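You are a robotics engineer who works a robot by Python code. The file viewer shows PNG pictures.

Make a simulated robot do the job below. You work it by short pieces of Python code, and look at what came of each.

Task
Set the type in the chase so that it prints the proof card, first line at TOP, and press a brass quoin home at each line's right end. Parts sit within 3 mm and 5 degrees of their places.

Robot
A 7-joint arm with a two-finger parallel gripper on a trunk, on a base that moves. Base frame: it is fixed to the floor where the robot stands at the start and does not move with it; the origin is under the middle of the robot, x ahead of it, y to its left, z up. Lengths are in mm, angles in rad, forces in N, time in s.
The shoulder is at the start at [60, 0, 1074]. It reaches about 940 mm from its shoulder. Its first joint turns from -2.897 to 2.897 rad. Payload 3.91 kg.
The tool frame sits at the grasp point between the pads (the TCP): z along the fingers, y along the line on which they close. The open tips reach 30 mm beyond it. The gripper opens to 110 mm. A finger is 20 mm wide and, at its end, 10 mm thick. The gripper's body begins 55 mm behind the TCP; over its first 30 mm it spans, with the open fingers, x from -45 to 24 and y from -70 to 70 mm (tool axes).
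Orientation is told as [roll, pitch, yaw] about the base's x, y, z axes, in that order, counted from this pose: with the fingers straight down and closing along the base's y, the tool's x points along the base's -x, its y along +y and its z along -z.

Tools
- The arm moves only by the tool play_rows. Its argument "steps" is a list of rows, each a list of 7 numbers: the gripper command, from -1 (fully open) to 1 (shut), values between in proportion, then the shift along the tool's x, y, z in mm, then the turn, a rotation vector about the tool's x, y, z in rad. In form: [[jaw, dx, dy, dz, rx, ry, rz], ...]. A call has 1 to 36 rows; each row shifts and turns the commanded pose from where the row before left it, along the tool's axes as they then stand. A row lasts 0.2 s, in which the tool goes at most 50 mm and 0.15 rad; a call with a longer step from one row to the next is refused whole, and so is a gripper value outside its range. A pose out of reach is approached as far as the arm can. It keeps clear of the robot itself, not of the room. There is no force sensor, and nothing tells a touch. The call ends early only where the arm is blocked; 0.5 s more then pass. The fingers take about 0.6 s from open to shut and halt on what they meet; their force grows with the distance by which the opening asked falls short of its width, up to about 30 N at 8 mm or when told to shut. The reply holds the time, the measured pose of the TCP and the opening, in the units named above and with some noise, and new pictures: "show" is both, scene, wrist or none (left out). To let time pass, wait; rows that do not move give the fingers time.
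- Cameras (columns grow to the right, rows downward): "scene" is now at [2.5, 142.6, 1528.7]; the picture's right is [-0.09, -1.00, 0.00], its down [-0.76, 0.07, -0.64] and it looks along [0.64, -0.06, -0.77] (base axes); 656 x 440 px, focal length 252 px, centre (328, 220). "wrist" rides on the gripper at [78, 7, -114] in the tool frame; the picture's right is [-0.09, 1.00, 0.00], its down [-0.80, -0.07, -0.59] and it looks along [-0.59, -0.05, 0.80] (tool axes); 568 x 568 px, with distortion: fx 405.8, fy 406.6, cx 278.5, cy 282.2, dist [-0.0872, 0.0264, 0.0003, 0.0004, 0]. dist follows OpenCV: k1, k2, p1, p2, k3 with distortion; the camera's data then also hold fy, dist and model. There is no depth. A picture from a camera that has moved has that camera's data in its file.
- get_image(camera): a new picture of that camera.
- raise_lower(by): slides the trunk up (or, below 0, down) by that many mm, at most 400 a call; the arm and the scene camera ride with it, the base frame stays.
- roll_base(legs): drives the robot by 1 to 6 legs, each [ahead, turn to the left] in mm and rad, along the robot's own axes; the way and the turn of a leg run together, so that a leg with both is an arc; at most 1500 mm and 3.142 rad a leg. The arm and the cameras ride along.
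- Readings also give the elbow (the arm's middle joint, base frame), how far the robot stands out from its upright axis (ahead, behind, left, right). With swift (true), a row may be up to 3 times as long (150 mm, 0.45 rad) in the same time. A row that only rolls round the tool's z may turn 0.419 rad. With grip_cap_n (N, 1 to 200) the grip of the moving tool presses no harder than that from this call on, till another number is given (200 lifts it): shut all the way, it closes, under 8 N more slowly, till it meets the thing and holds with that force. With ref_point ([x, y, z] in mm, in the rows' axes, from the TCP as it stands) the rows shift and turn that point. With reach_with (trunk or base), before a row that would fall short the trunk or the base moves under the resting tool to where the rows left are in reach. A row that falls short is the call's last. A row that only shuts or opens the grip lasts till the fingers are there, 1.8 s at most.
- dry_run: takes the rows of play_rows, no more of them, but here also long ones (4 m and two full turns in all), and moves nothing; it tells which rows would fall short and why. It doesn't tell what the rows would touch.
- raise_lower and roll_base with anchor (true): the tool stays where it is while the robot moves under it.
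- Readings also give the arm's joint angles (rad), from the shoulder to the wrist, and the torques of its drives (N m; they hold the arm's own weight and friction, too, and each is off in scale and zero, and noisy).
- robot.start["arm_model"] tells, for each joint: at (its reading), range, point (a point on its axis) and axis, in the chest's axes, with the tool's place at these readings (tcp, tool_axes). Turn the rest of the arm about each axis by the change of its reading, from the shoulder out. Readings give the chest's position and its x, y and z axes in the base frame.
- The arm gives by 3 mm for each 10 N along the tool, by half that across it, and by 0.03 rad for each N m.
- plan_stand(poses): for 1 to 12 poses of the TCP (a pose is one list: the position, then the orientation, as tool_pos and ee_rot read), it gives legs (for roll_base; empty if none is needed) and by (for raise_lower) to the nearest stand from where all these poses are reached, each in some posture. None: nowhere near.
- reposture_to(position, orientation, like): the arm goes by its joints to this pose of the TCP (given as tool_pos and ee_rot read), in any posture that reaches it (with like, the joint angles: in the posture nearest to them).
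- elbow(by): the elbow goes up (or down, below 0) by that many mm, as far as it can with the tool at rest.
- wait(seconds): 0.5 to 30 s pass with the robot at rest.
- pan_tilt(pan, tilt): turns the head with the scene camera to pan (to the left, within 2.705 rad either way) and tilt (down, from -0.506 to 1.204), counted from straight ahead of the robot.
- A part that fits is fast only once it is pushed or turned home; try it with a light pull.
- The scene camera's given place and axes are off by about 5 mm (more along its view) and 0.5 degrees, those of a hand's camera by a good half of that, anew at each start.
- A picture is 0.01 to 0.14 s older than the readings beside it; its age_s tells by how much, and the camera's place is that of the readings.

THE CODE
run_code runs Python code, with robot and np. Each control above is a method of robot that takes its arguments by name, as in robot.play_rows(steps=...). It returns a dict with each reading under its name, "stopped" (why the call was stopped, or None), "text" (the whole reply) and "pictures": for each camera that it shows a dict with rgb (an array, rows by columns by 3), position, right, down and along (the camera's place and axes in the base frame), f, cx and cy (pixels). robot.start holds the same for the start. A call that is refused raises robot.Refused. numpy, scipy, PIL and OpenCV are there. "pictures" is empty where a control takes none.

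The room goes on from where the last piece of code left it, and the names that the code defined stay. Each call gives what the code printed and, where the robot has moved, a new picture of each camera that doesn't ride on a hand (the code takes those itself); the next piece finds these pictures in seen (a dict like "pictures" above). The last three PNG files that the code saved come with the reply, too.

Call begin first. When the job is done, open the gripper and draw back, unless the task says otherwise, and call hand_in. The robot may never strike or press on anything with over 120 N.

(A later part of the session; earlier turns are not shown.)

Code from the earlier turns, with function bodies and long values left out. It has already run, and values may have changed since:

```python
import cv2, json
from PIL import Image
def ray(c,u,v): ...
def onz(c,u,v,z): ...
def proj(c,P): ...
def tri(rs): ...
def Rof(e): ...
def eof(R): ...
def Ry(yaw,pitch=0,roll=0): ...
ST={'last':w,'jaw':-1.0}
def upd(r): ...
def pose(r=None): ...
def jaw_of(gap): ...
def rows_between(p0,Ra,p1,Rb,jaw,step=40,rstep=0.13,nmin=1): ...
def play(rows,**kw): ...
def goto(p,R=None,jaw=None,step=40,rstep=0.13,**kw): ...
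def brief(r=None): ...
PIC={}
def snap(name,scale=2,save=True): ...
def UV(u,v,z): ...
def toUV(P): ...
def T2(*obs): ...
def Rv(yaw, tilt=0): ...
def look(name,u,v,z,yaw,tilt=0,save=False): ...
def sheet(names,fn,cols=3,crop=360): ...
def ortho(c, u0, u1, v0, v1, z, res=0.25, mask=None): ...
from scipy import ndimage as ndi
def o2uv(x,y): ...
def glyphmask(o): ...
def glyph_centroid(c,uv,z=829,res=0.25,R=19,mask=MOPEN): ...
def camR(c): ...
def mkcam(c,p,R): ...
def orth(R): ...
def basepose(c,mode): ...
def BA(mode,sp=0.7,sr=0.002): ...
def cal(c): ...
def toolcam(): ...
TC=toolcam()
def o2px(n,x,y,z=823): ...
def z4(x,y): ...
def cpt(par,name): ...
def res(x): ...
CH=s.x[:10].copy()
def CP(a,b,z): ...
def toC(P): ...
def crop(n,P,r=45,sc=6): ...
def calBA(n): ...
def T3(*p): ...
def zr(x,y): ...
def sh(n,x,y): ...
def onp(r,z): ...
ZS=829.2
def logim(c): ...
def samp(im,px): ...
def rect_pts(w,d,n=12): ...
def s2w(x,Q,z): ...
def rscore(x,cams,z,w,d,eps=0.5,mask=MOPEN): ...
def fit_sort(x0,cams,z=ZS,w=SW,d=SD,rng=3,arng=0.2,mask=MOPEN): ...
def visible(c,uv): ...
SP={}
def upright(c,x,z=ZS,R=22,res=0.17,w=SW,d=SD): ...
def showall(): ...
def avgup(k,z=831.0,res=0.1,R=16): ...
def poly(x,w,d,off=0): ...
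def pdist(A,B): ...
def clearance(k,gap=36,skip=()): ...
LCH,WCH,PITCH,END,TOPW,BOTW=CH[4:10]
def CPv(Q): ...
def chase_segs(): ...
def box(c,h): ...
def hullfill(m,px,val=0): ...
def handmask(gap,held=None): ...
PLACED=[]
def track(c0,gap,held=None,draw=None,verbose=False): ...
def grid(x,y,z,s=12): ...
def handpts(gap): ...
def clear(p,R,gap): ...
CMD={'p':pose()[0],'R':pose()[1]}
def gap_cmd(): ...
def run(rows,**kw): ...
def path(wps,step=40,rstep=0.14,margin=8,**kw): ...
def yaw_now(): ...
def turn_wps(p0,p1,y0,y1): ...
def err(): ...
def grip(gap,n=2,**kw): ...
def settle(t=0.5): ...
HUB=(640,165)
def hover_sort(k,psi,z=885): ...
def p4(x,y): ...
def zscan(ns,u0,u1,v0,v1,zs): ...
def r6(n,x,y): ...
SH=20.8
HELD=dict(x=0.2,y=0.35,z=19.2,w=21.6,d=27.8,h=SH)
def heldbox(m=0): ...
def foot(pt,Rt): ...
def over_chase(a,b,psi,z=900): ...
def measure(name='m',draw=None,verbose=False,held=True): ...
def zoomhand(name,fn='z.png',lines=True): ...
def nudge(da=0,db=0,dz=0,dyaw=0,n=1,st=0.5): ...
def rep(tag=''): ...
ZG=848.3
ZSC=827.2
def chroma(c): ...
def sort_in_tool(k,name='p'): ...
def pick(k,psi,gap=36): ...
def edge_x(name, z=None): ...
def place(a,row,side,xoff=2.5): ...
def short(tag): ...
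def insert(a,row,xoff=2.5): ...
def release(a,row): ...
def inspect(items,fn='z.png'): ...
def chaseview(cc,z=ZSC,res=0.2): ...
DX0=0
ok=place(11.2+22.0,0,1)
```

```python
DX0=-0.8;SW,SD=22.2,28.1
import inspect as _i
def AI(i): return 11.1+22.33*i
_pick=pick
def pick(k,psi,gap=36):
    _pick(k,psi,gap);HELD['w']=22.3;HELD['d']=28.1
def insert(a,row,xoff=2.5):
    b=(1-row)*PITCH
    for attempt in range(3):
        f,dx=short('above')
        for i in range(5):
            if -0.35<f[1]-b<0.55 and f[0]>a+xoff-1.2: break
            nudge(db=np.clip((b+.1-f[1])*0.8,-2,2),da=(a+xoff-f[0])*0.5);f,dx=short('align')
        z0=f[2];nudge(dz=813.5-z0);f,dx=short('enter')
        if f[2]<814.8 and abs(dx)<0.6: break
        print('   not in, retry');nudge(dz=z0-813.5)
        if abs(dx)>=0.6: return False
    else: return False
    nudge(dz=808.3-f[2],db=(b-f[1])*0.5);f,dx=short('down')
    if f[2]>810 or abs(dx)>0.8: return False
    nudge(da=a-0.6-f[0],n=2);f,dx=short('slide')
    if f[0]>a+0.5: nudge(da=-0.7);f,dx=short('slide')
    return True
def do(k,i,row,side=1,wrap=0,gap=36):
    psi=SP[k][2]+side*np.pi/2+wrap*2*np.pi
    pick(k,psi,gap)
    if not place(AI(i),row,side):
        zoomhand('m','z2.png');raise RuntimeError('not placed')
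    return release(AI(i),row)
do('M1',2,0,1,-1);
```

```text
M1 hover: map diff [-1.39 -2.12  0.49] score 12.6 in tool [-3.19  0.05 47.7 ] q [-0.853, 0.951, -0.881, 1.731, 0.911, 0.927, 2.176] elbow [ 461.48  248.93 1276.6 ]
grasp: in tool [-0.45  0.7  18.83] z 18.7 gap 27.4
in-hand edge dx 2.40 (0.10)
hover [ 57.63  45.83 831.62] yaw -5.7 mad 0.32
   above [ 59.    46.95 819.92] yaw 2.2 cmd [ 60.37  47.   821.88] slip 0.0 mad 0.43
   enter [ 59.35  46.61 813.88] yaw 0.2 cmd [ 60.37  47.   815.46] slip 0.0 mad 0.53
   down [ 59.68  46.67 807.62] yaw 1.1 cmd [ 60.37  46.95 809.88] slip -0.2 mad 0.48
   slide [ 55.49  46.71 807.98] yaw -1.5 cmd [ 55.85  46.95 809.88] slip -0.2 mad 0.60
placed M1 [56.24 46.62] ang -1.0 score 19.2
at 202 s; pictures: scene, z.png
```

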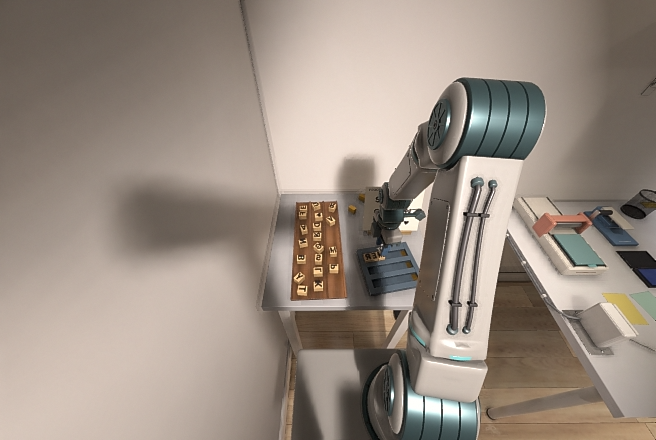

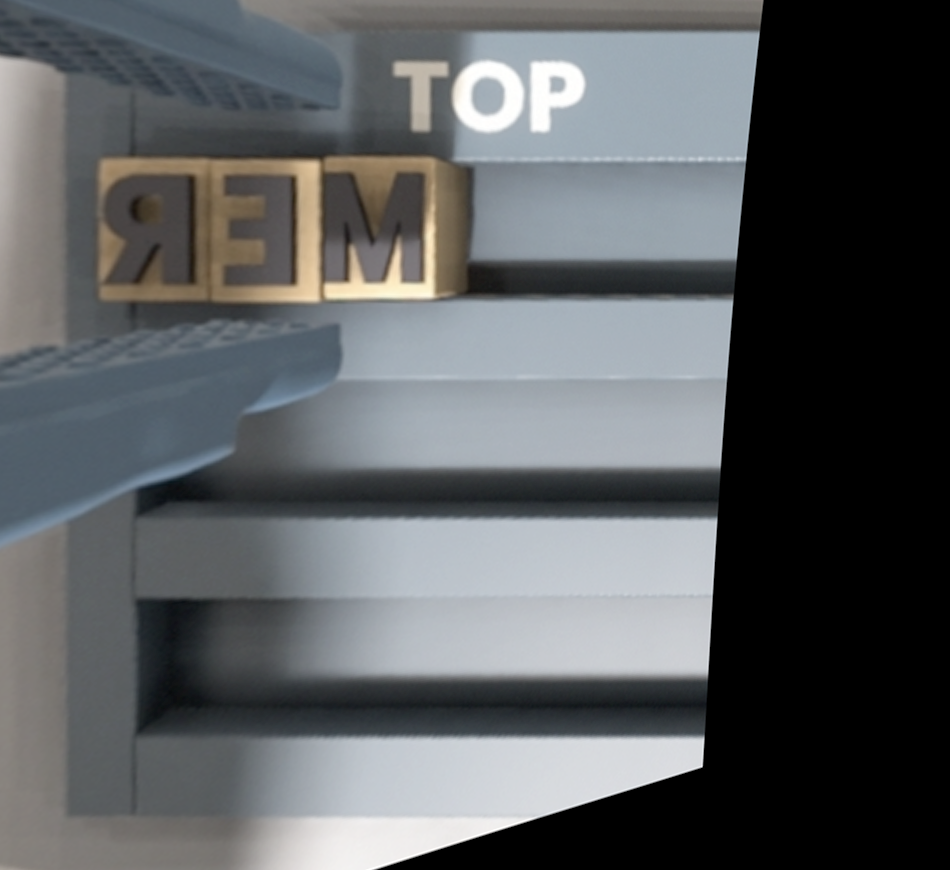

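```python
def pick(k,psi,gap=36):
    ST['jaw']=jaw_of(gap)
    hover_sort(k,psi,878)
    x,sc,q,pt,Rt=sort_in_tool(k,'ph');print(k,'hover: map diff',(x-SP[k])*[1,1,57.3],'score %.1f'%sc,'q',ST['last']['joint angles'],'elbow',toUV(np.array(ST['last']['elbow'])))
    df=np.linalg.norm((x-SP[k])[:2]);assert df<3 and sc>5
    x=SP[k]+(x-SP[k])*(0.4 if df<1.3 else 0)
    d=UV(*x[:2],0)-pt;d[2]=0
    p=CMD['p']+d*0.7;p[2]=ZG+(CMD['p'][2]-pt[2])*0.5
    path([(p,None)],step=12);settle()
    for i in range(3):
        pt=cal(snap('p',save=False));Rt=camR(pt)@camR(TC).T;pt=pt['position']-Rt@TC['position']
        q=Rt.T@(UV(*x[:2],ZS)-pt)
        if abs(q[0])<0.9 and abs(q[1])<1.5 and abs(pt[2]-ZG)<1.0: break
        path([(CMD['p']+0.8*(UV(*x[:2],ZG)-pt),None)]);settle()
    grip(0,n=3,grip_cap_n=15)
    c=cal(snap('pg',save=False));Rt2=camR(c)@camR(TC).T;pt2=c['position']-Rt2@TC['position']
    zz=(pt[2]+pt2[2])/2-ZS
    HELD.update(x=q[0],y=0.35,z=zz,w=22.3,d=28.1,h=SH);HELD['name']=k
    g=ST['last']['finger_gap'];print('grasp: in tool',q,'z %.1f'%zz,'gap',g)
    assert 25.5<g<29
    p=CMD['p'].copy();p[2]=905;path([(p,None)],step=20)
def insert(a,row,xoff=2.5):
    b=(1-row)*PITCH
    for attempt in range(3):
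        f,dx=short('above')
        for i in range(5):
            if -0.35<f[1]-b<0.55 and f[0]>a+xoff-1.2: break
            nudge(db=np.clip((b+.1-f[1])*0.8,-2,2),da=(a+xoff-f[0])*0.5);f,dx=short('align')
        z0=f[2];nudge(dz=813.5-z0);f,dx=short('enter')
        if f[2]<814.8 and abs(dx)<0.6: break
        print('   not in, retry');nudge(dz=z0-813.5)
        if abs(dx)>=0.6: return False
    else: return False
    nudge(dz=808.5-f[2],db=(b-f[1])*0.5);f,dx=short('down')
    if f[2]>810 or abs(dx)>0.8: return False
    nudge(da=a-1.3-f[0],n=2);f,dx=short('slide')
    if f[0]>a+0.5: nudge(da=-0.7);f,dx=short('slide')
    return True
do('M2',3,0,1);
pick('U',SP['U'][2]-np.pi/2)
HELD0=dict(HELD);settle();snap('m',save=False);zoomhand('m','z2.png');
```

```text
M2 hover: map diff [-0.45 -3.84  0.33] score 10.7 q [-0.237, 0.609, 0.072, 2.002, -0.084, 0.534, -1.309] elbow [ 468.42   87.38 1366.4 ]
Traceback (most recent call last):
  File "code42", line 40, in <module>
    do('M2',3,0,1);
    ~~^^^^^^^^^^^^
  File "code41", line 27, in do
    pick(k,psi,gap)
    ~~~~^^^^^^^^^^^
  File "code42", line 6, in pick
    df=np.linalg.norm((x-SP[k])[:2]);assert df<3 and sc>5
                                            ^^^^^^^^^^^^^
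AssertionError
at 205 s; pictures: scene
```

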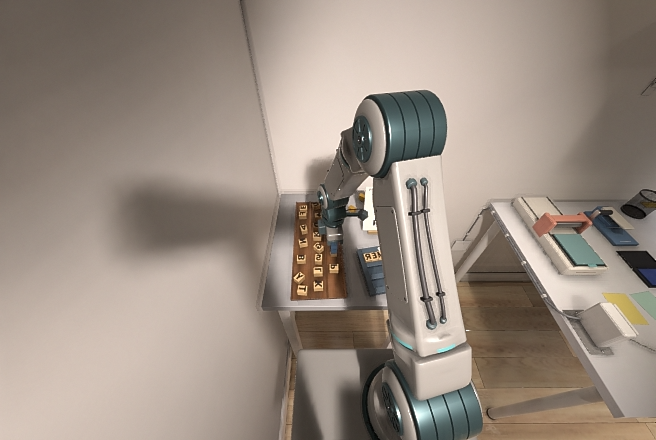

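```python
cc=cal(PIC['ph']);Image.fromarray((255*(upright(cc,SP['M2'],R=30,res=0.08,w=SW,d=SD)/255.)**.6).astype(np.uint8)).save('z.png')
```

```text
at 205 s; pictures: z.png
```

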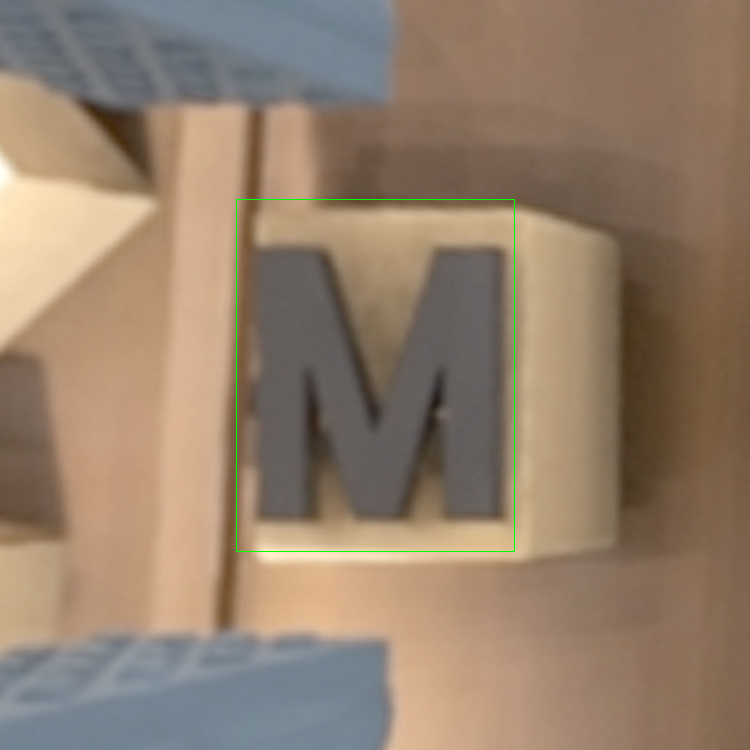

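```python
def glyph_off(cc,x,z=831.2,R=19,res=0.15):
    t=np.arange(-R,R,res);xx,yy=np.meshgrid(t,-t)
    px=proj(cc,s2w(x,np.c_[xx.ravel(),yy.ravel()],z)).reshape(len(t),len(t),2).astype(np.float32)
    o=cv2.GaussianBlur(cv2.remap(cc['rgb'],px[...,0],px[...,1],cv2.INTER_CUBIC).astype(np.float32),(0,0),1.5)
    ch=(o[...,0]-o[...,2])/(o[...,0]+o[...,2]+10)
    b=ndi.binary_opening((ch<0.09)&(ch>-0.1)&(o.mean(2)<185)&(abs(xx)<14.5)&(abs(yy)<14.5),iterations=4)
    lab,n=ndi.label(b);b=lab==(np.argmax([(lab==i).sum() for i in range(1,n+1)])+1)
    x0,x1,y0,y1=xx[b].min(),xx[b].max(),yy[b].min(),yy[b].max()
    d=toUV(cc['position'])[:2]-x[:2];up=np.array([np.cos(x[2]),np.sin(x[2])]);rt=np.array([up[1],-up[0]])
    par=np.array([d@rt,d@up])*2/(cc['position'][2]-z)/2
    off=np.array([(x0+x1)/2,(y0+y1)/2])-par*0.6
    return off[0]*rt+off[1]*up,(x1-x0,y1-y0)
print(glyph_off(cc,SP['M2']))
def pick(k,psi,gap=36):
    ST['jaw']=jaw_of(gap)
    if np.linalg.norm(toUV(CMD['p'])[:2]-SP[k][:2])>5: hover_sort(k,psi,878)
    c=cal(snap('ph',save=False));PIC['ph_'+k]=c;Rt=camR(c)@camR(TC).T;pt=c['position']-Rt@TC['position']
    df,sz=glyph_off(c,SP[k]);print(k,'hover: map diff',df,'glyph',np.round(sz,1),'q',ST['last']['joint angles'],'elbow',toUV(np.array(ST['last']['elbow'])))
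    assert np.linalg.norm(df)<3
    x=SP[k]+np.r_[df*0.6,0]
    d=UV(*x[:2],0)-pt;d[2]=0
    p=CMD['p']+d*0.7;p[2]=ZG+(CMD['p'][2]-pt[2])*0.5
    path([(p,None)],step=12);settle()
    for i in range(3):
        pt=cal(snap('p',save=False));Rt=camR(pt)@camR(TC).T;pt=pt['position']-Rt@TC['position']
        q=Rt.T@(UV(*x[:2],ZS)-pt)
        if abs(q[0])<0.9 and abs(q[1])<1.5 and abs(pt[2]-ZG)<1.0: break
        path([(CMD['p']+0.8*(UV(*x[:2],ZG)-pt),None)]);settle()
    grip(0,n=3,grip_cap_n=15)
    c=cal(snap('pg',save=False));Rt2=camR(c)@camR(TC).T;pt2=c['position']-Rt2@TC['position']
    zz=(pt[2]+pt2[2])/2-ZS
    HELD.update(x=q[0],y=0.35,z=zz,w=22.3,d=28.1,h=SH);HELD['name']=k
    g=ST['last']['finger_gap'];print('grasp: in tool',q,'z %.1f'%zz,'gap',g)
    assert 25.5<g<29
    p=CMD['p'].copy();p[2]=905;path([(p,None)],step=20)
do('M2',3,0,1);
pick('U',SP['U'][2]-np.pi/2)
settle();snap('m',save=False);zoomhand('m','z2.png');
```

```text
(array([-0.53, -1.01]), (np.float64(18.299999999999827), np.float64(19.799999999999812)))
M2 hover: map diff [-0.53 -1.01] glyph [18.3 19.8] q [-0.237, 0.609, 0.072, 2.002, -0.084, 0.534, -1.309] elbow [ 468.42   87.38 1366.4 ]
grasp: in tool [-1.17 -0.24 19.27] z 18.9 gap 27.2
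in-hand edge dx -0.50 (0.10)
hover [ 78.49  47.43 831.99] yaw -1.9 mad 0.32
   above [ 80.44  46.3  819.14] yaw -2.7 cmd [ 80.97  45.87 821.51] slip 0.1 mad 0.36
   enter [ 80.41  46.3  814.16] yaw -3.5 cmd [ 80.97  45.87 815.87] slip 0.1 mad 0.38
   down [ 79.77  46.29 808.34] yaw -3.0 cmd [ 80.97  45.98 810.21] slip -0.1 mad 0.45
   slide [ 76.36  46.05 808.05] yaw -2.6 cmd [ 78.    45.98 810.21] slip -0.1 mad 0.46
placed M2 [78.03 46.05] ang 0.2 score 15.0
U hover: map diff [-0.38 -0.84] glyph [17.1 20.5] q [-0.382, 1.122, -0.211, 0.935, 0.211, 1.101, -0.253] elbow [ 564.75  147.97 1206.1 ]
grasp: in tool [-0.09 -0.07 19.38] z 19.3 gap 27.0
at 230 s; pictures: scene, z.png, z2.png
```

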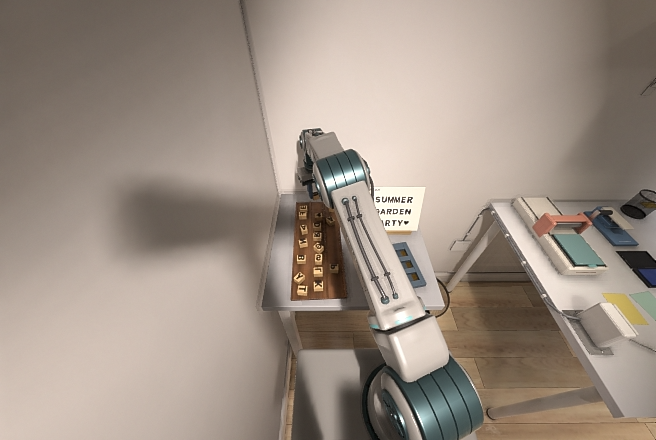

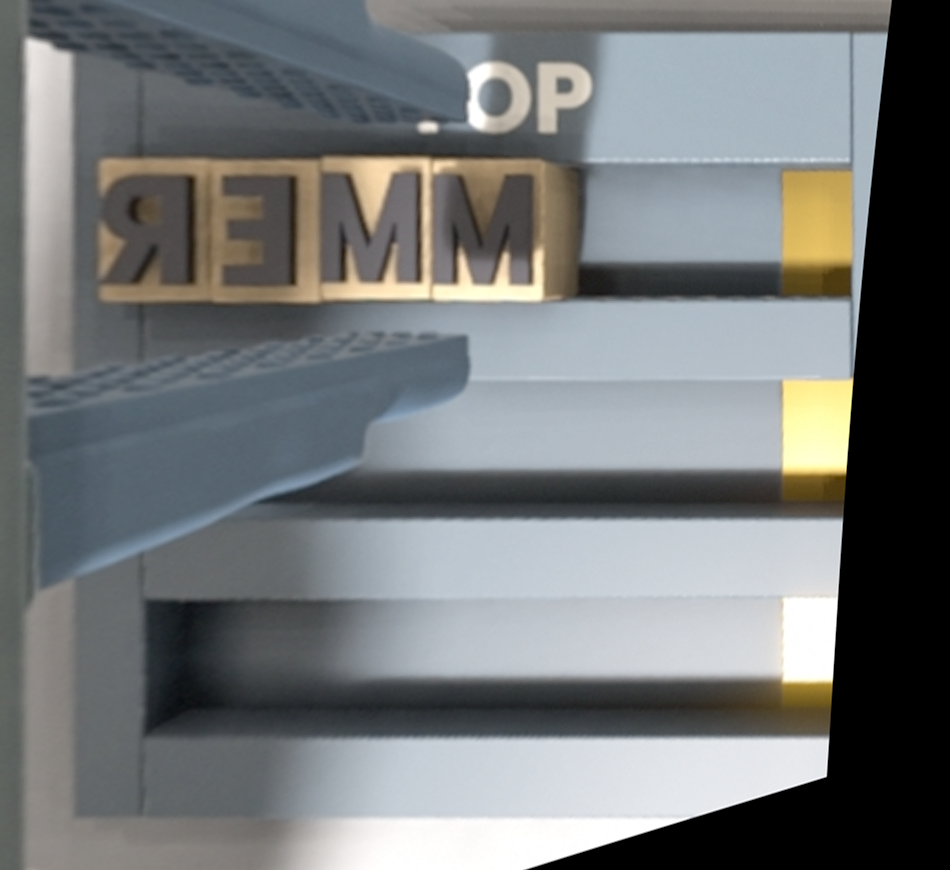

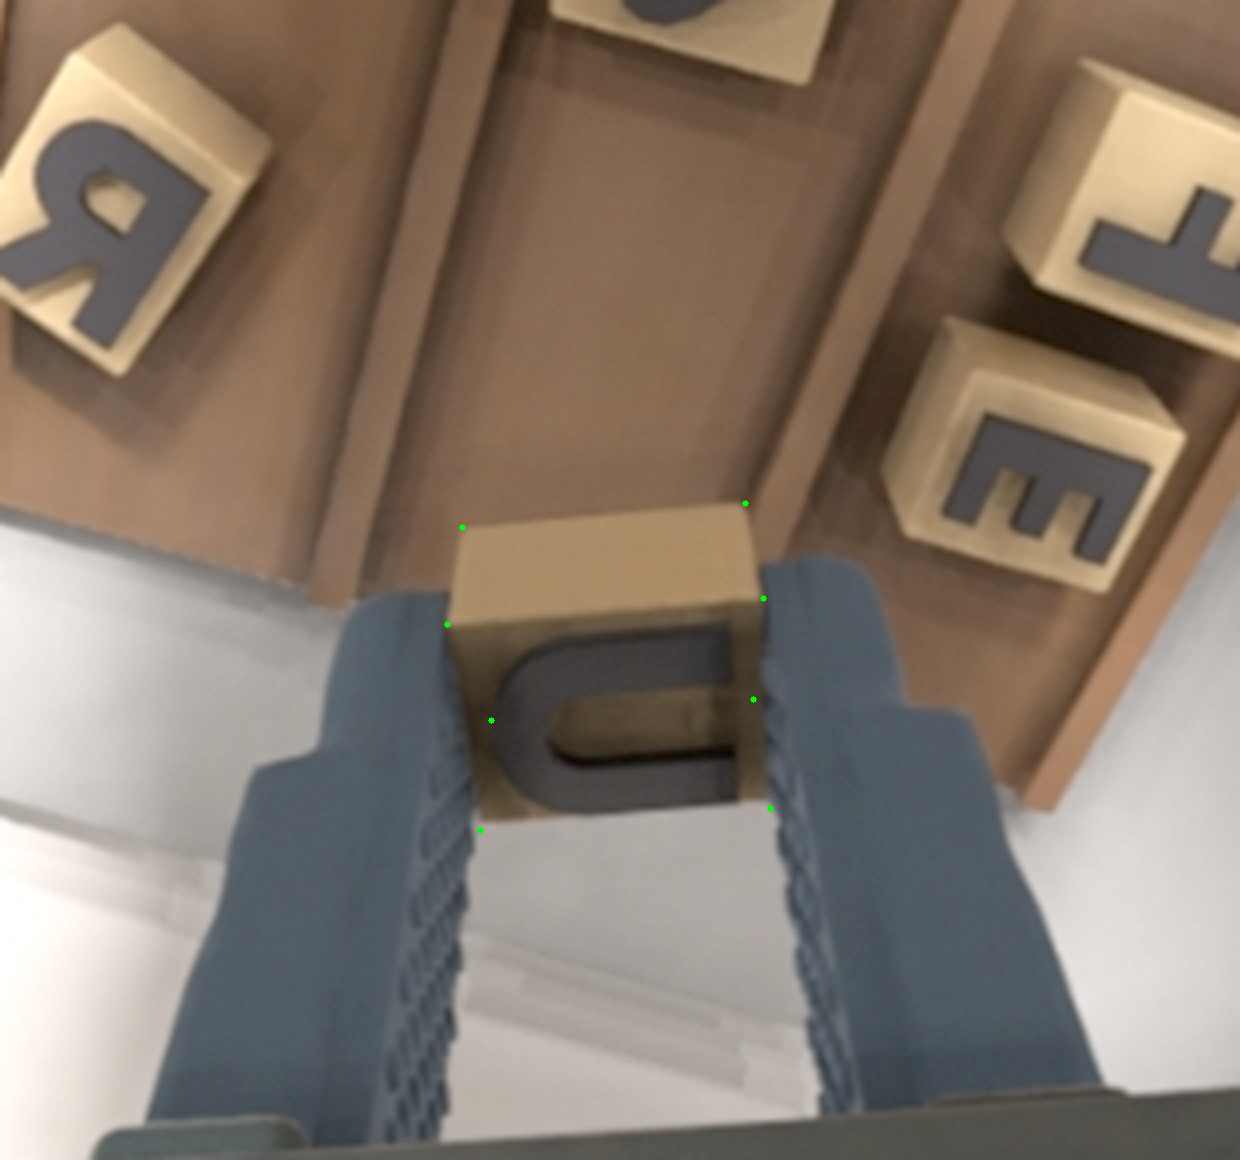

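```python
def ydiff(c):
    f=cv2.GaussianBlur(c['rgb'].astype(np.float32),(0,0),0.6);return (f[...,0]-f[...,2])/100
def edge_x(name,far=None):
    far=HELD.get('far',False) if far is None else far
    c=PIC[name];ch=ydiff(c);H=HELD;z=H['z'] if far else H['z']+H['h'];s=-1 if far else 1
    xs=np.arange(-4,4.01,.1);ys=np.linspace(-11,11,15)
    pr=np.array([samp(ch,proj(TC,np.c_[np.full(15,H['x']+s*H['w']/2+d),ys,np.full(15,z)])).mean() for d in xs])
    g=s*(pr[:-8]-pr[8:]);i=g.argmax();return xs[4:-4][i]-(H.get('farref',0) if far else 0),g[i]
print(edge_x('m'),edge_x('m',True))
def place(a,row,side,xoff=3.2):
    b=(1-row)*PITCH;psi=CH[2]+side*np.pi/2;HELD['far']=side<0;HELD['farref']=0
    R=Rv(psi);off=R@np.array([HELD['x'],HELD['y'],HELD['z']+HELD['h']])
    hub=UV(*HUB,905);tg=CP(a+xoff,b,0)-off;y0=yaw_now()
    t1=tg+[0,0,0];t1[2]=905
    path([(hub,None)]+turn_wps(hub,hub,y0,y0+(psi-y0)*0.6)+turn_wps(hub,t1,y0+(psi-y0)*0.6,psi)+[(CP(a+xoff,b,834)-off,None)]);settle()
    f,yaw,inf,pt,Rt=measure();dx,g=edge_x('m');print('in-hand edge dx %.2f (%.2f)'%(dx,g))
    assert abs(dx)<2.5 and g>0.04
    if side>0: HELD['x']+=dx
    else: HELD['farref']=dx
    f=foot(pt,Rt);print('hover',f,'yaw %.1f'%(yaw*1e3),'mad %.2f'%inf['mad'])
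    nudge(da=(a+xoff-f[0])*.8,db=(b-f[1])*.7,dz=819.5-f[2],dyaw=-yaw*0.8,n=2)
    return insert(a,row,xoff)
DX0=0;HELD['x']=0.15
ok=place(AI(4),0,-1);print(ok);zoomhand('m','z2.png')
if ok: release(AI(4),0)
```

```text
(np.float64(3.552713678800501e-15), np.float32(0.12116426)) (np.float64(-0.2999999999999967), np.float32(0.0055011436))
in-hand edge dx -3.60 (0.22)
Traceback (most recent call last):
  File "code45", line 25, in <module>
    ok=place(AI(4),0,-1);print(ok);zoomhand('m','z2.png')
  File "code45", line 18, in place
    assert abs(dx)<2.5 and g>0.04
           ^^^^^^^^^^^^^^^^^^^^^^
AssertionError
at 235 s; pictures: scene
```

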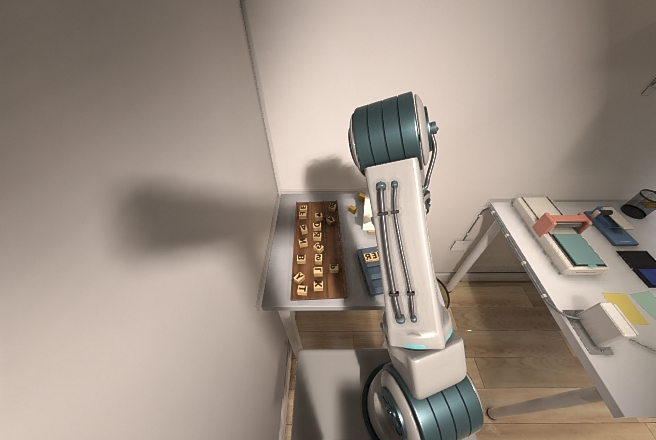

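```python
f,yaw=rep();zoomhand('m');brief()
```

```text
foot [104.06  47.42 830.37] yaw -3.3 mrad cmd foot [103.62  46.51 834.  ] read z 833.3 gap 27.0 mad 0.22 tq [-12.89, -2.23]
t 235.4 pos [655.1, 47.7, 873.4] rot [-0.001, 0.002, -1.243] gap 27.0 q [-0.332, 0.677, -0.618, 2.084, 0.703, 0.597, 0.6] elb [464.5, 164.2, 1351.8]
at 235 s; pictures: z.png
```

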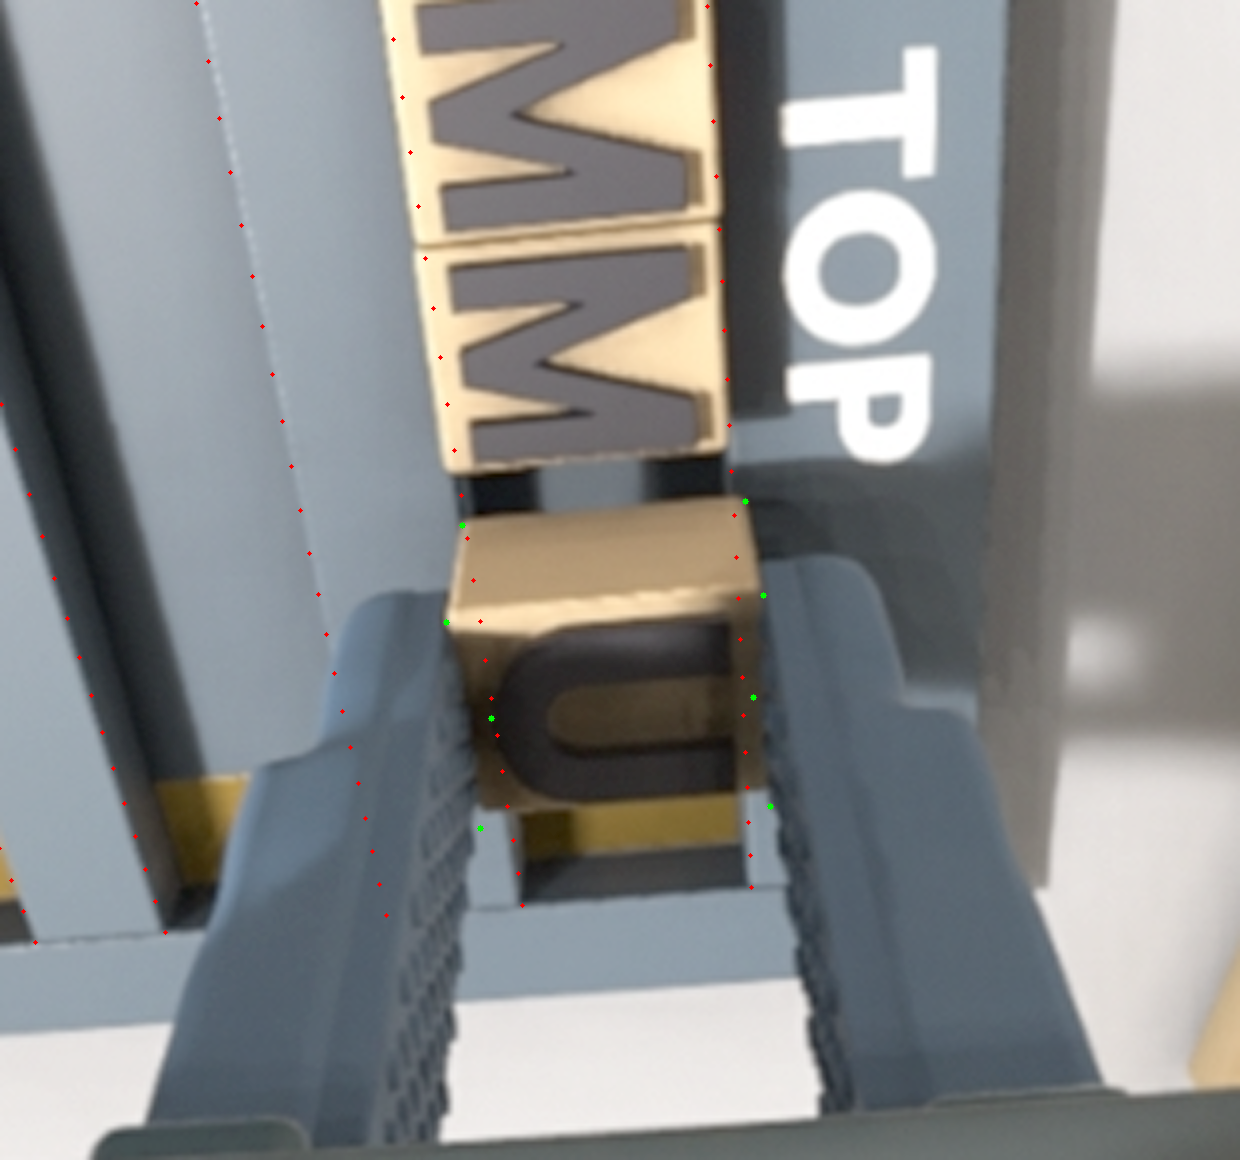

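```python
snap('k1',save=False);settle(3);snap('k2',save=False)
Image.fromarray(np.hstack([(255*(cv2.resize(PIC[n]['rgb'][170:280,230:335],None,fx=6,fy=6,interpolation=cv2.INTER_CUBIC)/255.)**.6).astype(np.uint8) for n in('pg','k1','k2')])).save('z.png');brief()
```

```text
t 238.4 pos [655.1, 47.7, 873.5] rot [-0.001, 0.002, -1.243] gap 27.0 q [-0.332, 0.677, -0.618, 2.084, 0.703, 0.597, 0.6] elb [464.5, 164.2, 1351.8]
at 238 s; pictures: scene, z.png
```

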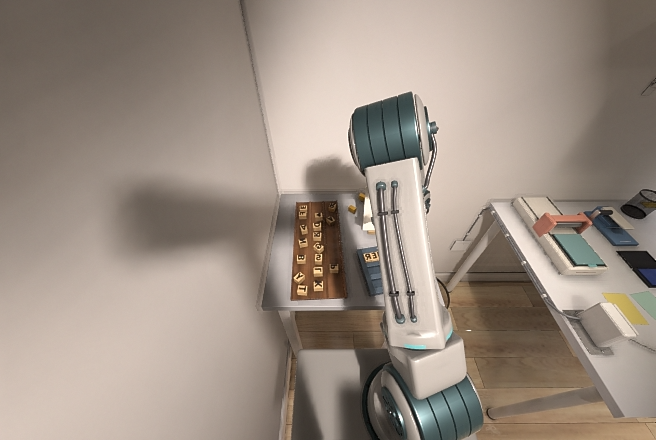

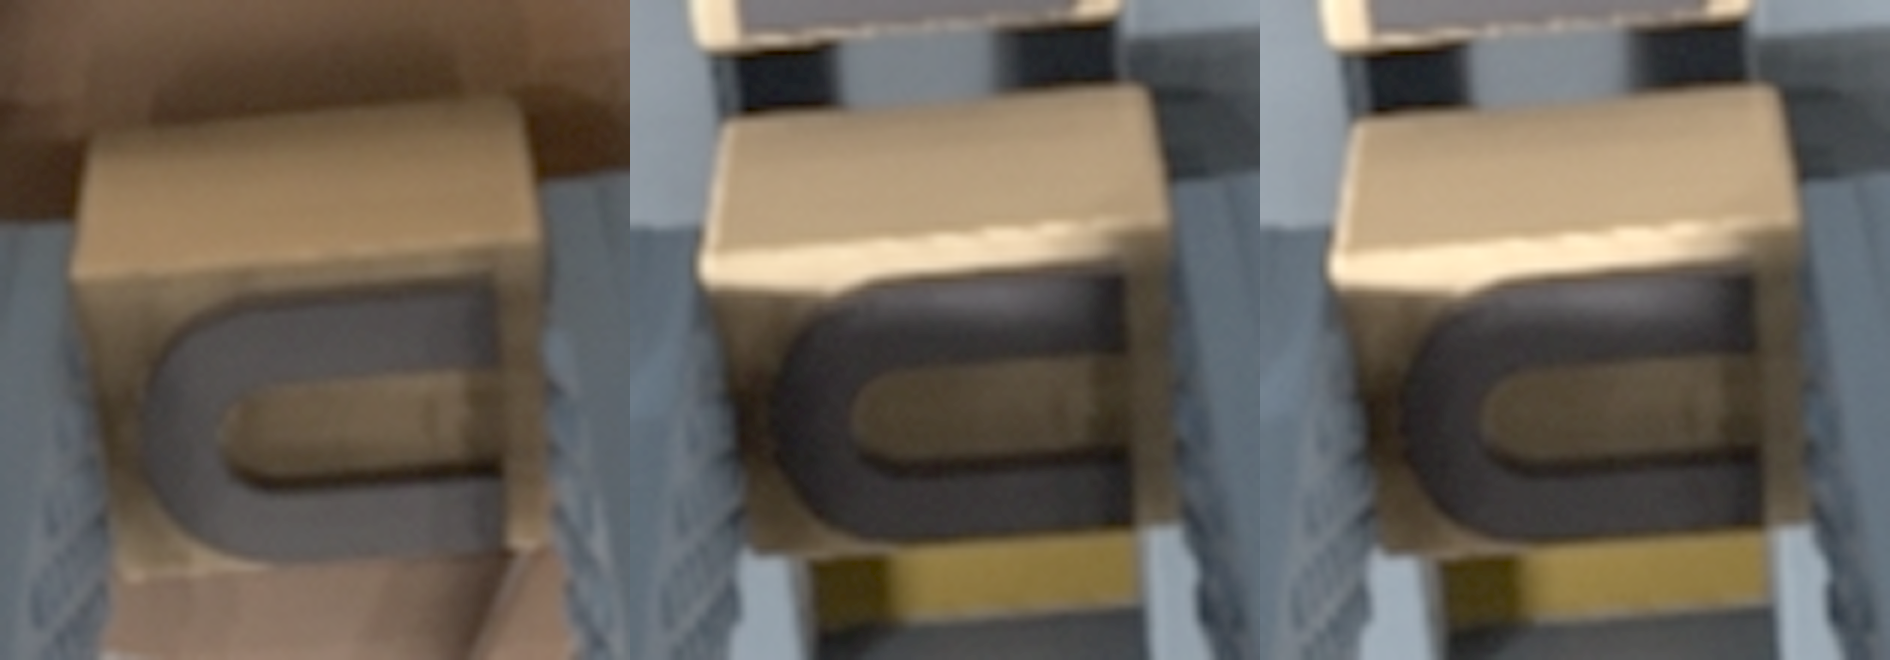

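```python
def face_shift(name,ref):
    # shift (px along the picture's down, as mm of slip towards the tips) of the letter in the hand
    H=HELD;xs,ys=np.meshgrid(np.linspace(-8,9,35),np.linspace(-12,12,45))
    P=np.c_[H['x']+xs.ravel(),ys.ravel(),np.full(xs.size,H['z'])]
    a=samp(chroma(PIC[ref]),proj(TC,P));b=chroma(PIC[name]);ds=np.arange(-6,6.01,.2)
    cs=[np.corrcoef(a,samp(b,proj(TC,P+[0,0,d])))[0,1] for d in ds]
    return ds[int(np.argmax(cs))],max(cs)
print(face_shift('k2','pg'))
def short(tag):
    f,yaw,inf,pt,Rt=measure();s,cc=face_shift('m','ref')
    print('  ',tag,f,'yaw %.1f'%(yaw*1e3),'cmd',foot(CMD['p'],CMD['R']),'slip %.1f (%.2f)'%(s,cc),'mad %.2f'%inf['mad']);return f,s*0.6
HELD['z']+=2.0
grip(0,n=2,grip_cap_n=25)
f,yaw,inf,pt,Rt=measure('ref');print(f,ST['last']['finger_gap'])
nudge(da=(AI(4)+3.2-f[0])*.8,db=(PITCH-f[1])*.7,dz=819.5-f[2],dyaw=-yaw*0.8,n=2)
ok=insert(AI(4),0,3.2);print(ok);zoomhand('m','z2.png')
if ok: release(AI(4),0)
```

```text
(np.float64(2.2000000000000064), np.float64(0.9810480358329109))
[103.95  47.46 828.82] 27.2
   above [103.45  46.21 820.13] yaw -2.9 cmd [103.36  45.85 822.68] slip 0.0 (0.99) mad 0.23
   enter [103.45  45.99 813.52] yaw -3.2 cmd [103.36  45.85 816.05] slip 0.0 (0.99) mad 0.22
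   down [102.78  46.02 809.08] yaw -1.9 cmd [103.36  46.12 811.04] slip 0.0 (0.99) mad 0.20
   slide [ 99.25  46.01 809.16] yaw -2.2 cmd [ 99.7   46.12 811.04] slip -0.2 (0.99) mad 0.22
True
placed U [100.22  46.27] ang -0.7 score 17.3
at 246 s; pictures: scene, z2.png, z.png
```

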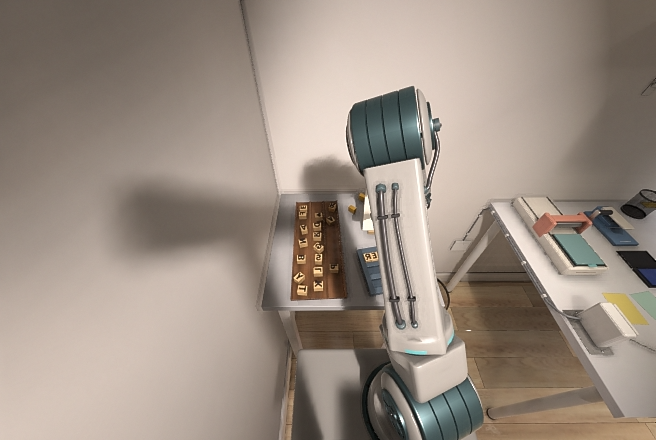

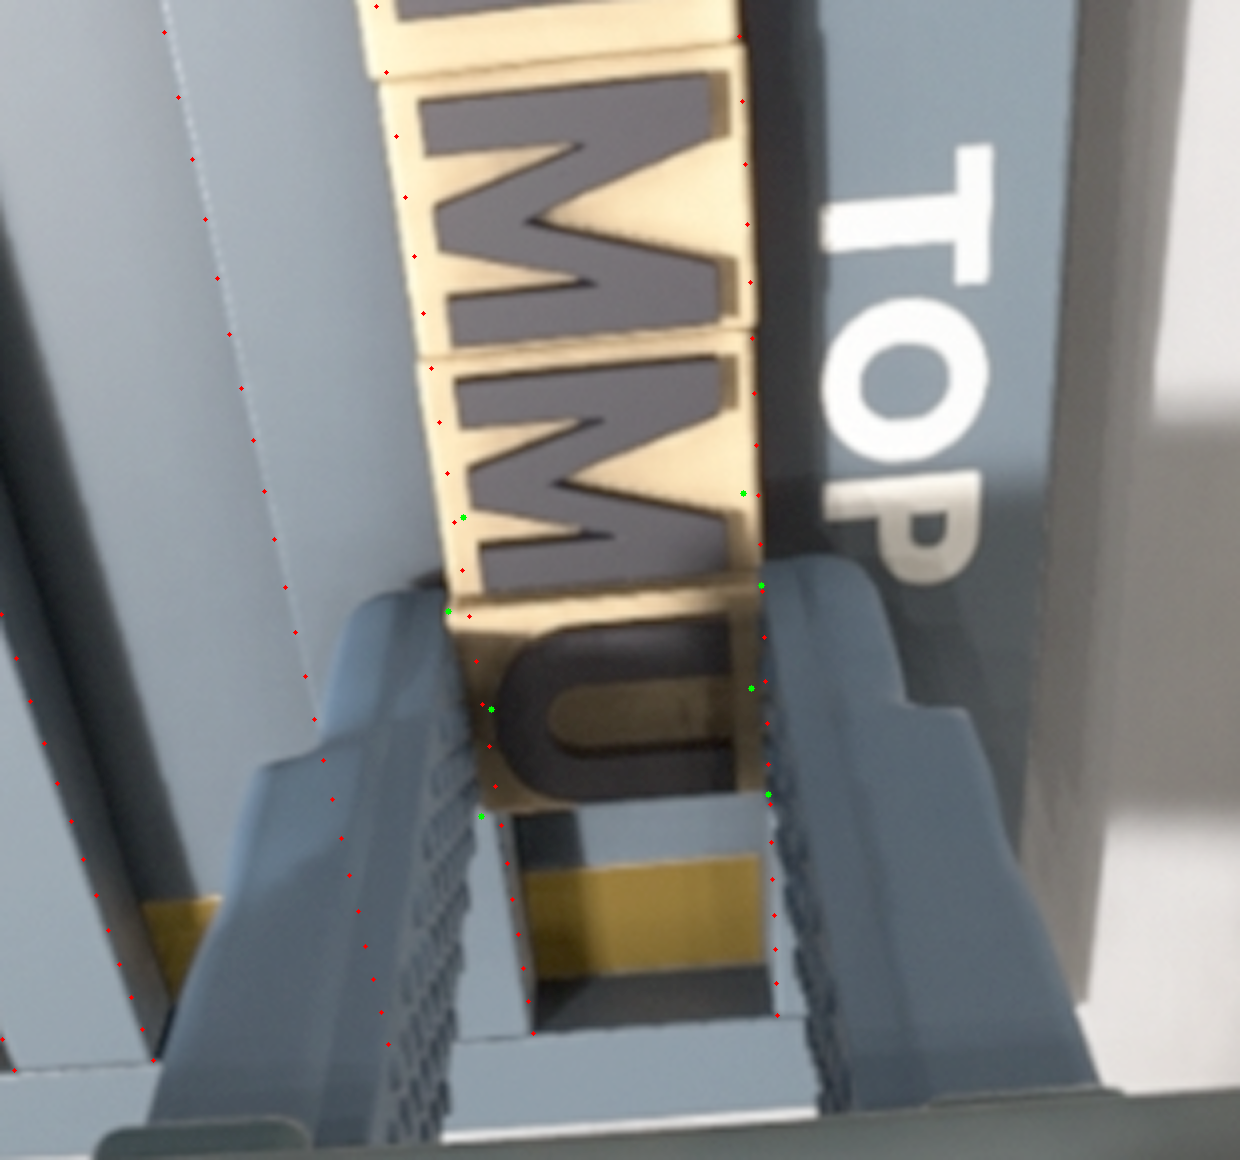

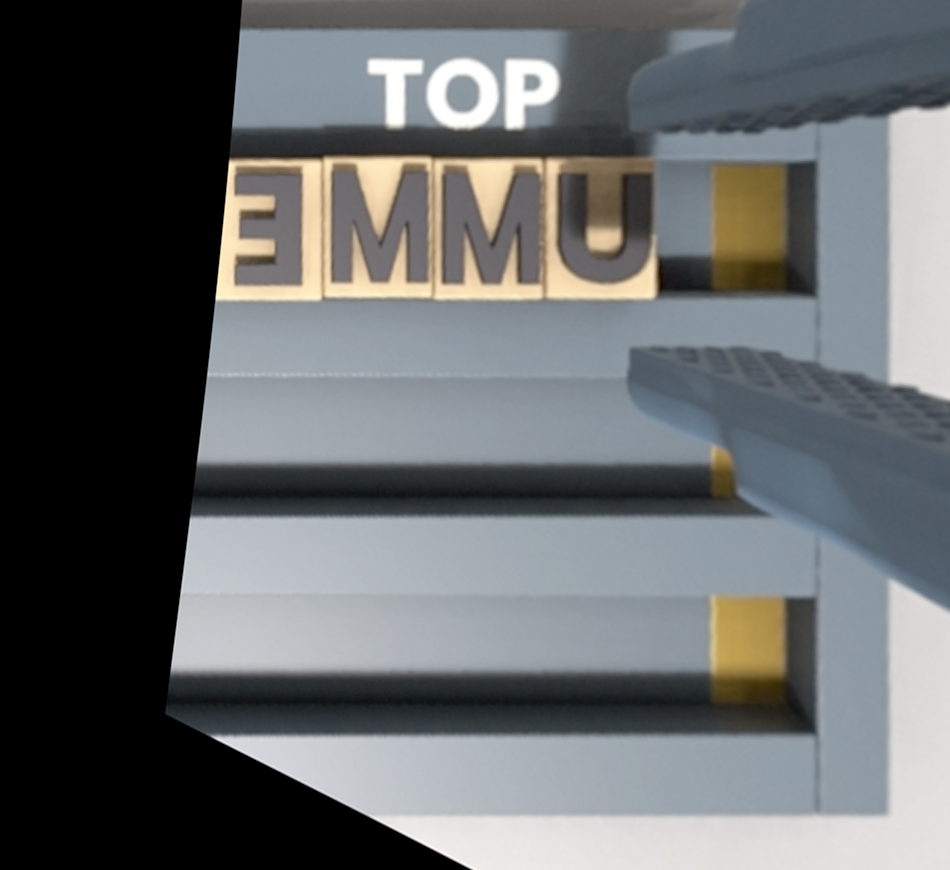

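```python
CAP=25
def pick(k,psi,gap=36):
    ST['jaw']=jaw_of(gap)
    if np.linalg.norm(toUV(CMD['p'])[:2]-SP[k][:2])>5: hover_sort(k,psi,878)
    c=cal(snap('ph',save=False));PIC['ph_'+k]=c;Rt=camR(c)@camR(TC).T;pt=c['position']-Rt@TC['position']
    df,sz=glyph_off(c,SP[k]);print(k,'hover: map diff',df,'glyph',np.round(sz,1),'q',ST['last']['joint angles'],'elbow',toUV(np.array(ST['last']['elbow'])))
    assert np.linalg.norm(df)<3
    x=SP[k]+np.r_[df*0.6,0]
    d=UV(*x[:2],0)-pt;d[2]=0
    p=CMD['p']+d*0.7;p[2]=ZG+(CMD['p'][2]-pt[2])*0.5
    path([(p,None)],step=12);settle()
    for i in range(3):
        pt=cal(snap('p',save=False));Rt=camR(pt)@camR(TC).T;pt=pt['position']-Rt@TC['position']
        q=Rt.T@(UV(*x[:2],ZS)-pt)
        if abs(q[0])<0.9 and abs(q[1])<1.5 and abs(pt[2]-ZG)<1.0: break
        path([(CMD['p']+0.8*(UV(*x[:2],ZG)-pt),None)]);settle()
    grip(0,n=3,grip_cap_n=CAP)
    c=cal(snap('pg',save=False));PIC['pg_'+k]=c;Rt2=camR(c)@camR(TC).T;pt2=c['position']-Rt2@TC['position']
    zz=(pt[2]+pt2[2])/2-ZS
    HELD.update(x=q[0],y=0.35,z=zz,w=22.3,d=28.1,h=SH,far=False);HELD['name']=k
    g=ST['last']['finger_gap'];print('grasp: in tool',q,'z %.1f'%zz,'gap',g)
    assert 25<g<29
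    p=CMD['p'].copy();p[2]=905;path([(p,None)],step=15)
def place(a,row,side,xoff=3.2):
    b=(1-row)*PITCH;psi=CH[2]+side*np.pi/2
    R=Rv(psi);off=R@np.array([HELD['x'],HELD['y'],HELD['z']+HELD['h']])
    hub=UV(*HUB,905);tg=CP(a+xoff,b,0)-off;y0=yaw_now()
    t1=tg+[0,0,0];t1[2]=905
    path([(hub,None)]+turn_wps(hub,hub,y0,y0+(psi-y0)*0.6)+turn_wps(hub,t1,y0+(psi-y0)*0.6,psi)+[(CP(a+xoff,b,838)-off,None)],step=25,rstep=0.12);settle()
    f,yaw,inf,pt,Rt=measure('ref');s,cc=face_shift('ref','pg');HELD['z']+=max(s,0) if cc>0.7 else 0
    dx,g=edge_x('ref');print('carry slip %.1f (%.2f) edge dx %.2f (%.2f)'%(s,cc,dx,g))
    assert abs(s)<4
    if side>0:
        assert abs(dx)<2.5 and g>0.04
        HELD['x']+=dx
    f=foot(pt,Rt);print('hover',f,'yaw %.1f'%(yaw*1e3),'mad %.2f'%inf['mad'])
    nudge(da=(a+xoff-f[0])*.8,db=(b-f[1])*.7,dz=819.5-f[2],dyaw=-yaw*0.8,n=2)
    return insert(a,row,xoff)
do('N',0,1);do('E1',1,1);
Image.fromarray(upright(PIC['ph_N'],SP['N'],z=831.2,R=16,res=0.05)).save('z2.png')
```

```text
N hover: map diff [ 0.95 -0.05] glyph [19.  20.4] q [-0.648, 0.745, -0.251, 1.726, 0.271, 0.702, 0.005] elbow [ 459.3   186.96 1330.  ]
grasp: in tool [-0.66  0.21 19.07] z 19.0 gap 27.3
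carry slip -0.2 (0.97) edge dx 1.10 (0.28)
hover [ 14.37  -0.78 835.9 ] yaw -4.6 mad 0.39
   above [ 14.37   0.68 819.78] yaw -3.9 cmd [ 15.34   0.55 821.6 ] slip -0.2 (0.99) mad 0.31
   align [ 14.39   0.6  819.8 ] yaw -3.8 cmd [ 15.31   0.08 821.6 ] slip 0.0 (0.99) mad 0.32
   align [ 14.1   -0.35 819.77] yaw -3.9 cmd [ 15.26  -0.31 821.6 ] slip 0.0 (0.99) mad 0.35
   enter [ 14.24   0.3  813.93] yaw -3.9 cmd [ 15.26  -0.31 815.33] slip -0.2 (0.99) mad 0.32
   down [ 14.07   0.27 808.43] yaw -3.8 cmd [ 15.26  -0.47 809.9 ] slip -0.2 (0.99) mad 0.28
   slide [ 10.65  -0.02 808.25] yaw -3.5 cmd [ 10.99  -0.47 809.9 ] slip -0.2 (0.99) mad 0.32
placed N [11.53  0.09] ang 0.4 score 17.8
E1 hover: map diff [-0.71 -0.31] glyph [12.1 20.4] q [-0.487, 1.126, -0.288, 0.935, 0.29, 1.117, 0.164] elbow [ 549.83  183.09 1203.7 ]
grasp: in tool [ 0.56  0.65 18.71] z 18.7 gap 27.0
carry slip 0.2 (0.96) edge dx -0.80 (0.33)
hover [ 35.45  -0.63 836.4 ] yaw -5.1 mad 0.31
   above [ 36.62  -0.85 819.27] yaw -4.8 cmd [ 36.78   0.44 820.9 ] slip 0.0 (0.99) mad 0.28
   align [ 36.79   0.25 819.11] yaw -4.7 cmd [ 36.78   1.19 820.9 ] slip 0.0 (0.99) mad 0.28
   enter [ 36.77   0.05 813.38] yaw -4.8 cmd [ 36.78   1.19 815.29] slip -0.2 (0.99) mad 0.29
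   down [ 36.77   0.29 808.12] yaw -3.5 cmd [ 36.78   1.17 810.41] slip -0.2 (0.99) mad 0.22
   slide [ 32.73   0.3  808.06] yaw -4.7 cmd [ 32.14   1.17 810.41] slip -0.2 (0.99) mad 0.27
placed E1 [33.75  0.37] ang -0.5 score 19.0
at 294 s; pictures: scene, z.png, z2.png
```

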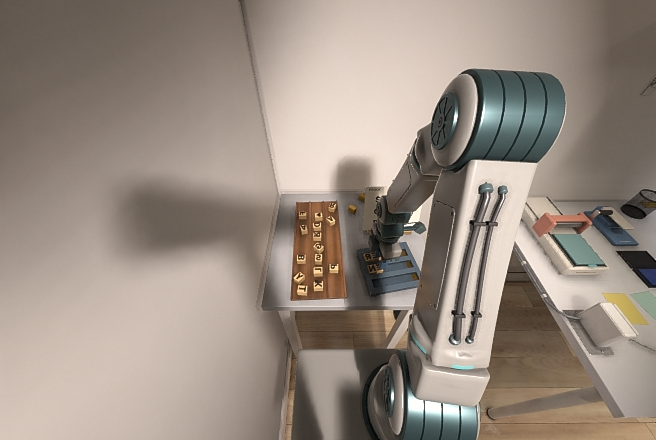

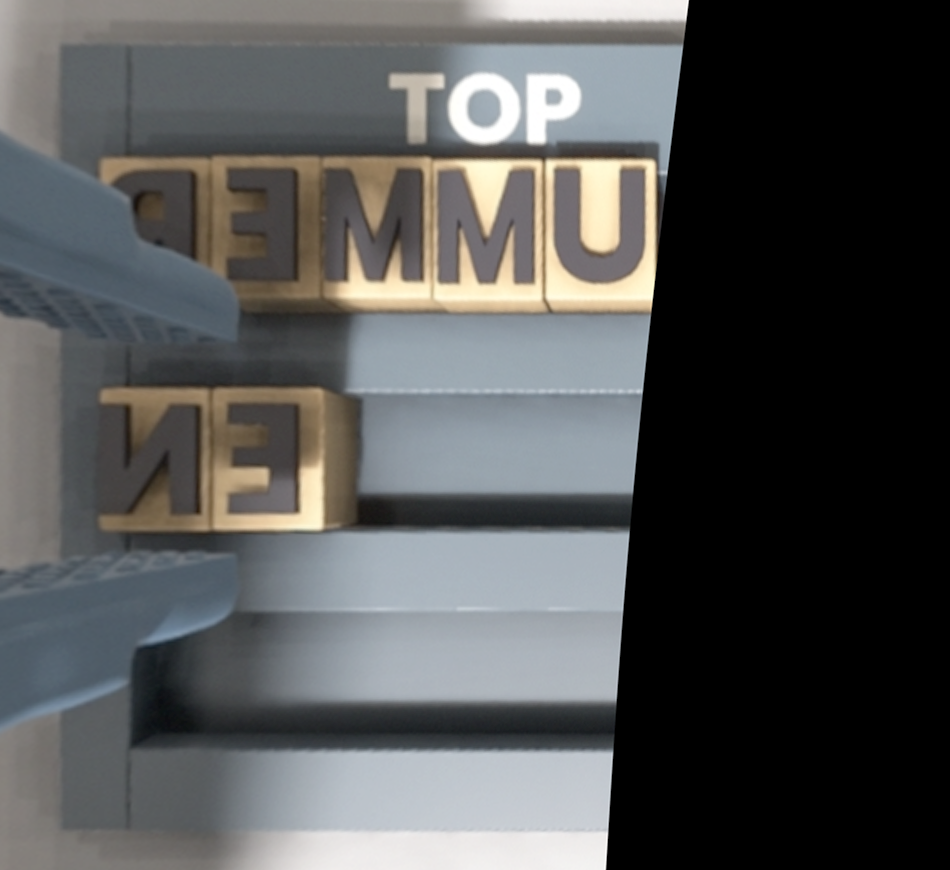

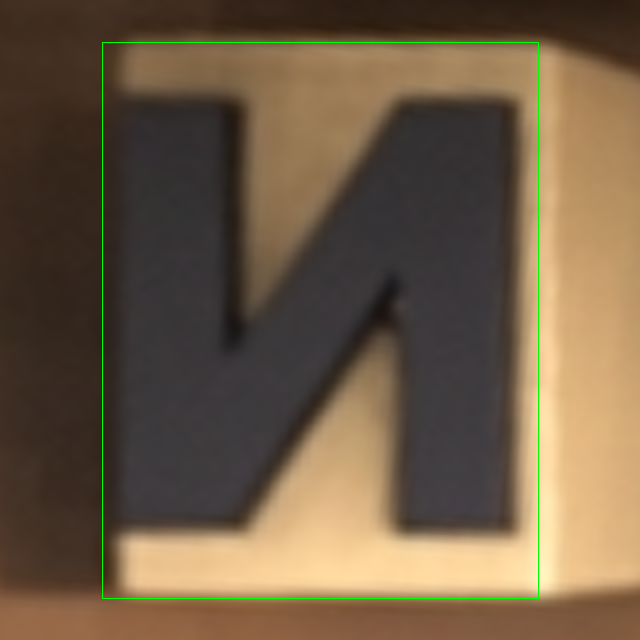

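```python
do('D',2,1);do('R1',3,1);
```

```text
D hover: map diff [-0.75 -0.24] glyph [19.3 21.3] q [-0.04, 0.878, 0.447, 1.525, -0.464, 0.845, -2.562] elbow [ 539.8    51.11 1292.5 ]
grasp: in tool [ 0.04 -0.66 19.1 ] z 19.3 gap 27.0
carry slip 0.4 (0.96) edge dx 0.10 (0.34)
hover [ 59.86   0.79 835.97] yaw -2.1 mad 0.26
   above [ 58.71   0.26 819.91] yaw -1.4 cmd [ 58.34  -0.55 821.13] slip 0.0 (0.99) mad 0.19
   enter [ 59.05   0.15 813.18] yaw -1.1 cmd [ 58.34  -0.55 814.73] slip 0.0 (0.99) mad 0.19
   down [ 59.39   0.25 808.64] yaw -1.2 cmd [ 58.34  -0.63 810.05] slip 0.0 (0.99) mad 0.20
   slide [ 55.32  -0.05 808.55] yaw -2.0 cmd [ 53.42  -0.63 810.05] slip 0.0 (0.99) mad 0.21
placed D [56.09 -0.  ] ang -0.4 score 20.2
R1 hover: map diff [-0.43  0.2 ] glyph [15.7 20.1] q [-0.586, 0.77, -0.323, 1.7, 0.337, 0.731, 0.14] elbow [ 474.26  173.58 1322.5 ]
grasp: in tool [ 0.02 -0.23 19.59] z 19.4 gap 27.1
carry slip 0.2 (0.95) edge dx -0.10 (0.30)
hover [ 80.75  -1.4  836.27] yaw -8.6 mad 0.27
   above [ 80.77   0.15 818.81] yaw 0.8 cmd [ 81.63   0.98 821.03] slip -0.2 (0.98) mad 0.20
   enter [ 81.66  -0.1  813.61] yaw 1.0 cmd [ 81.63   0.98 815.72] slip -0.2 (0.98) mad 0.20
   down [ 81.5   -0.17 808.36] yaw 1.1 cmd [ 81.63   1.03 810.61] slip -0.2 (0.98) mad 0.19
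   slide [ 77.64  -0.3  809.19] yaw 0.5 cmd [ 76.92   1.03 810.61] slip -0.2 (0.98) mad 0.19
placed R1 [78.45 -0.33] ang -0.5 score 20.7
at 339 s; pictures: scene, z.png
```

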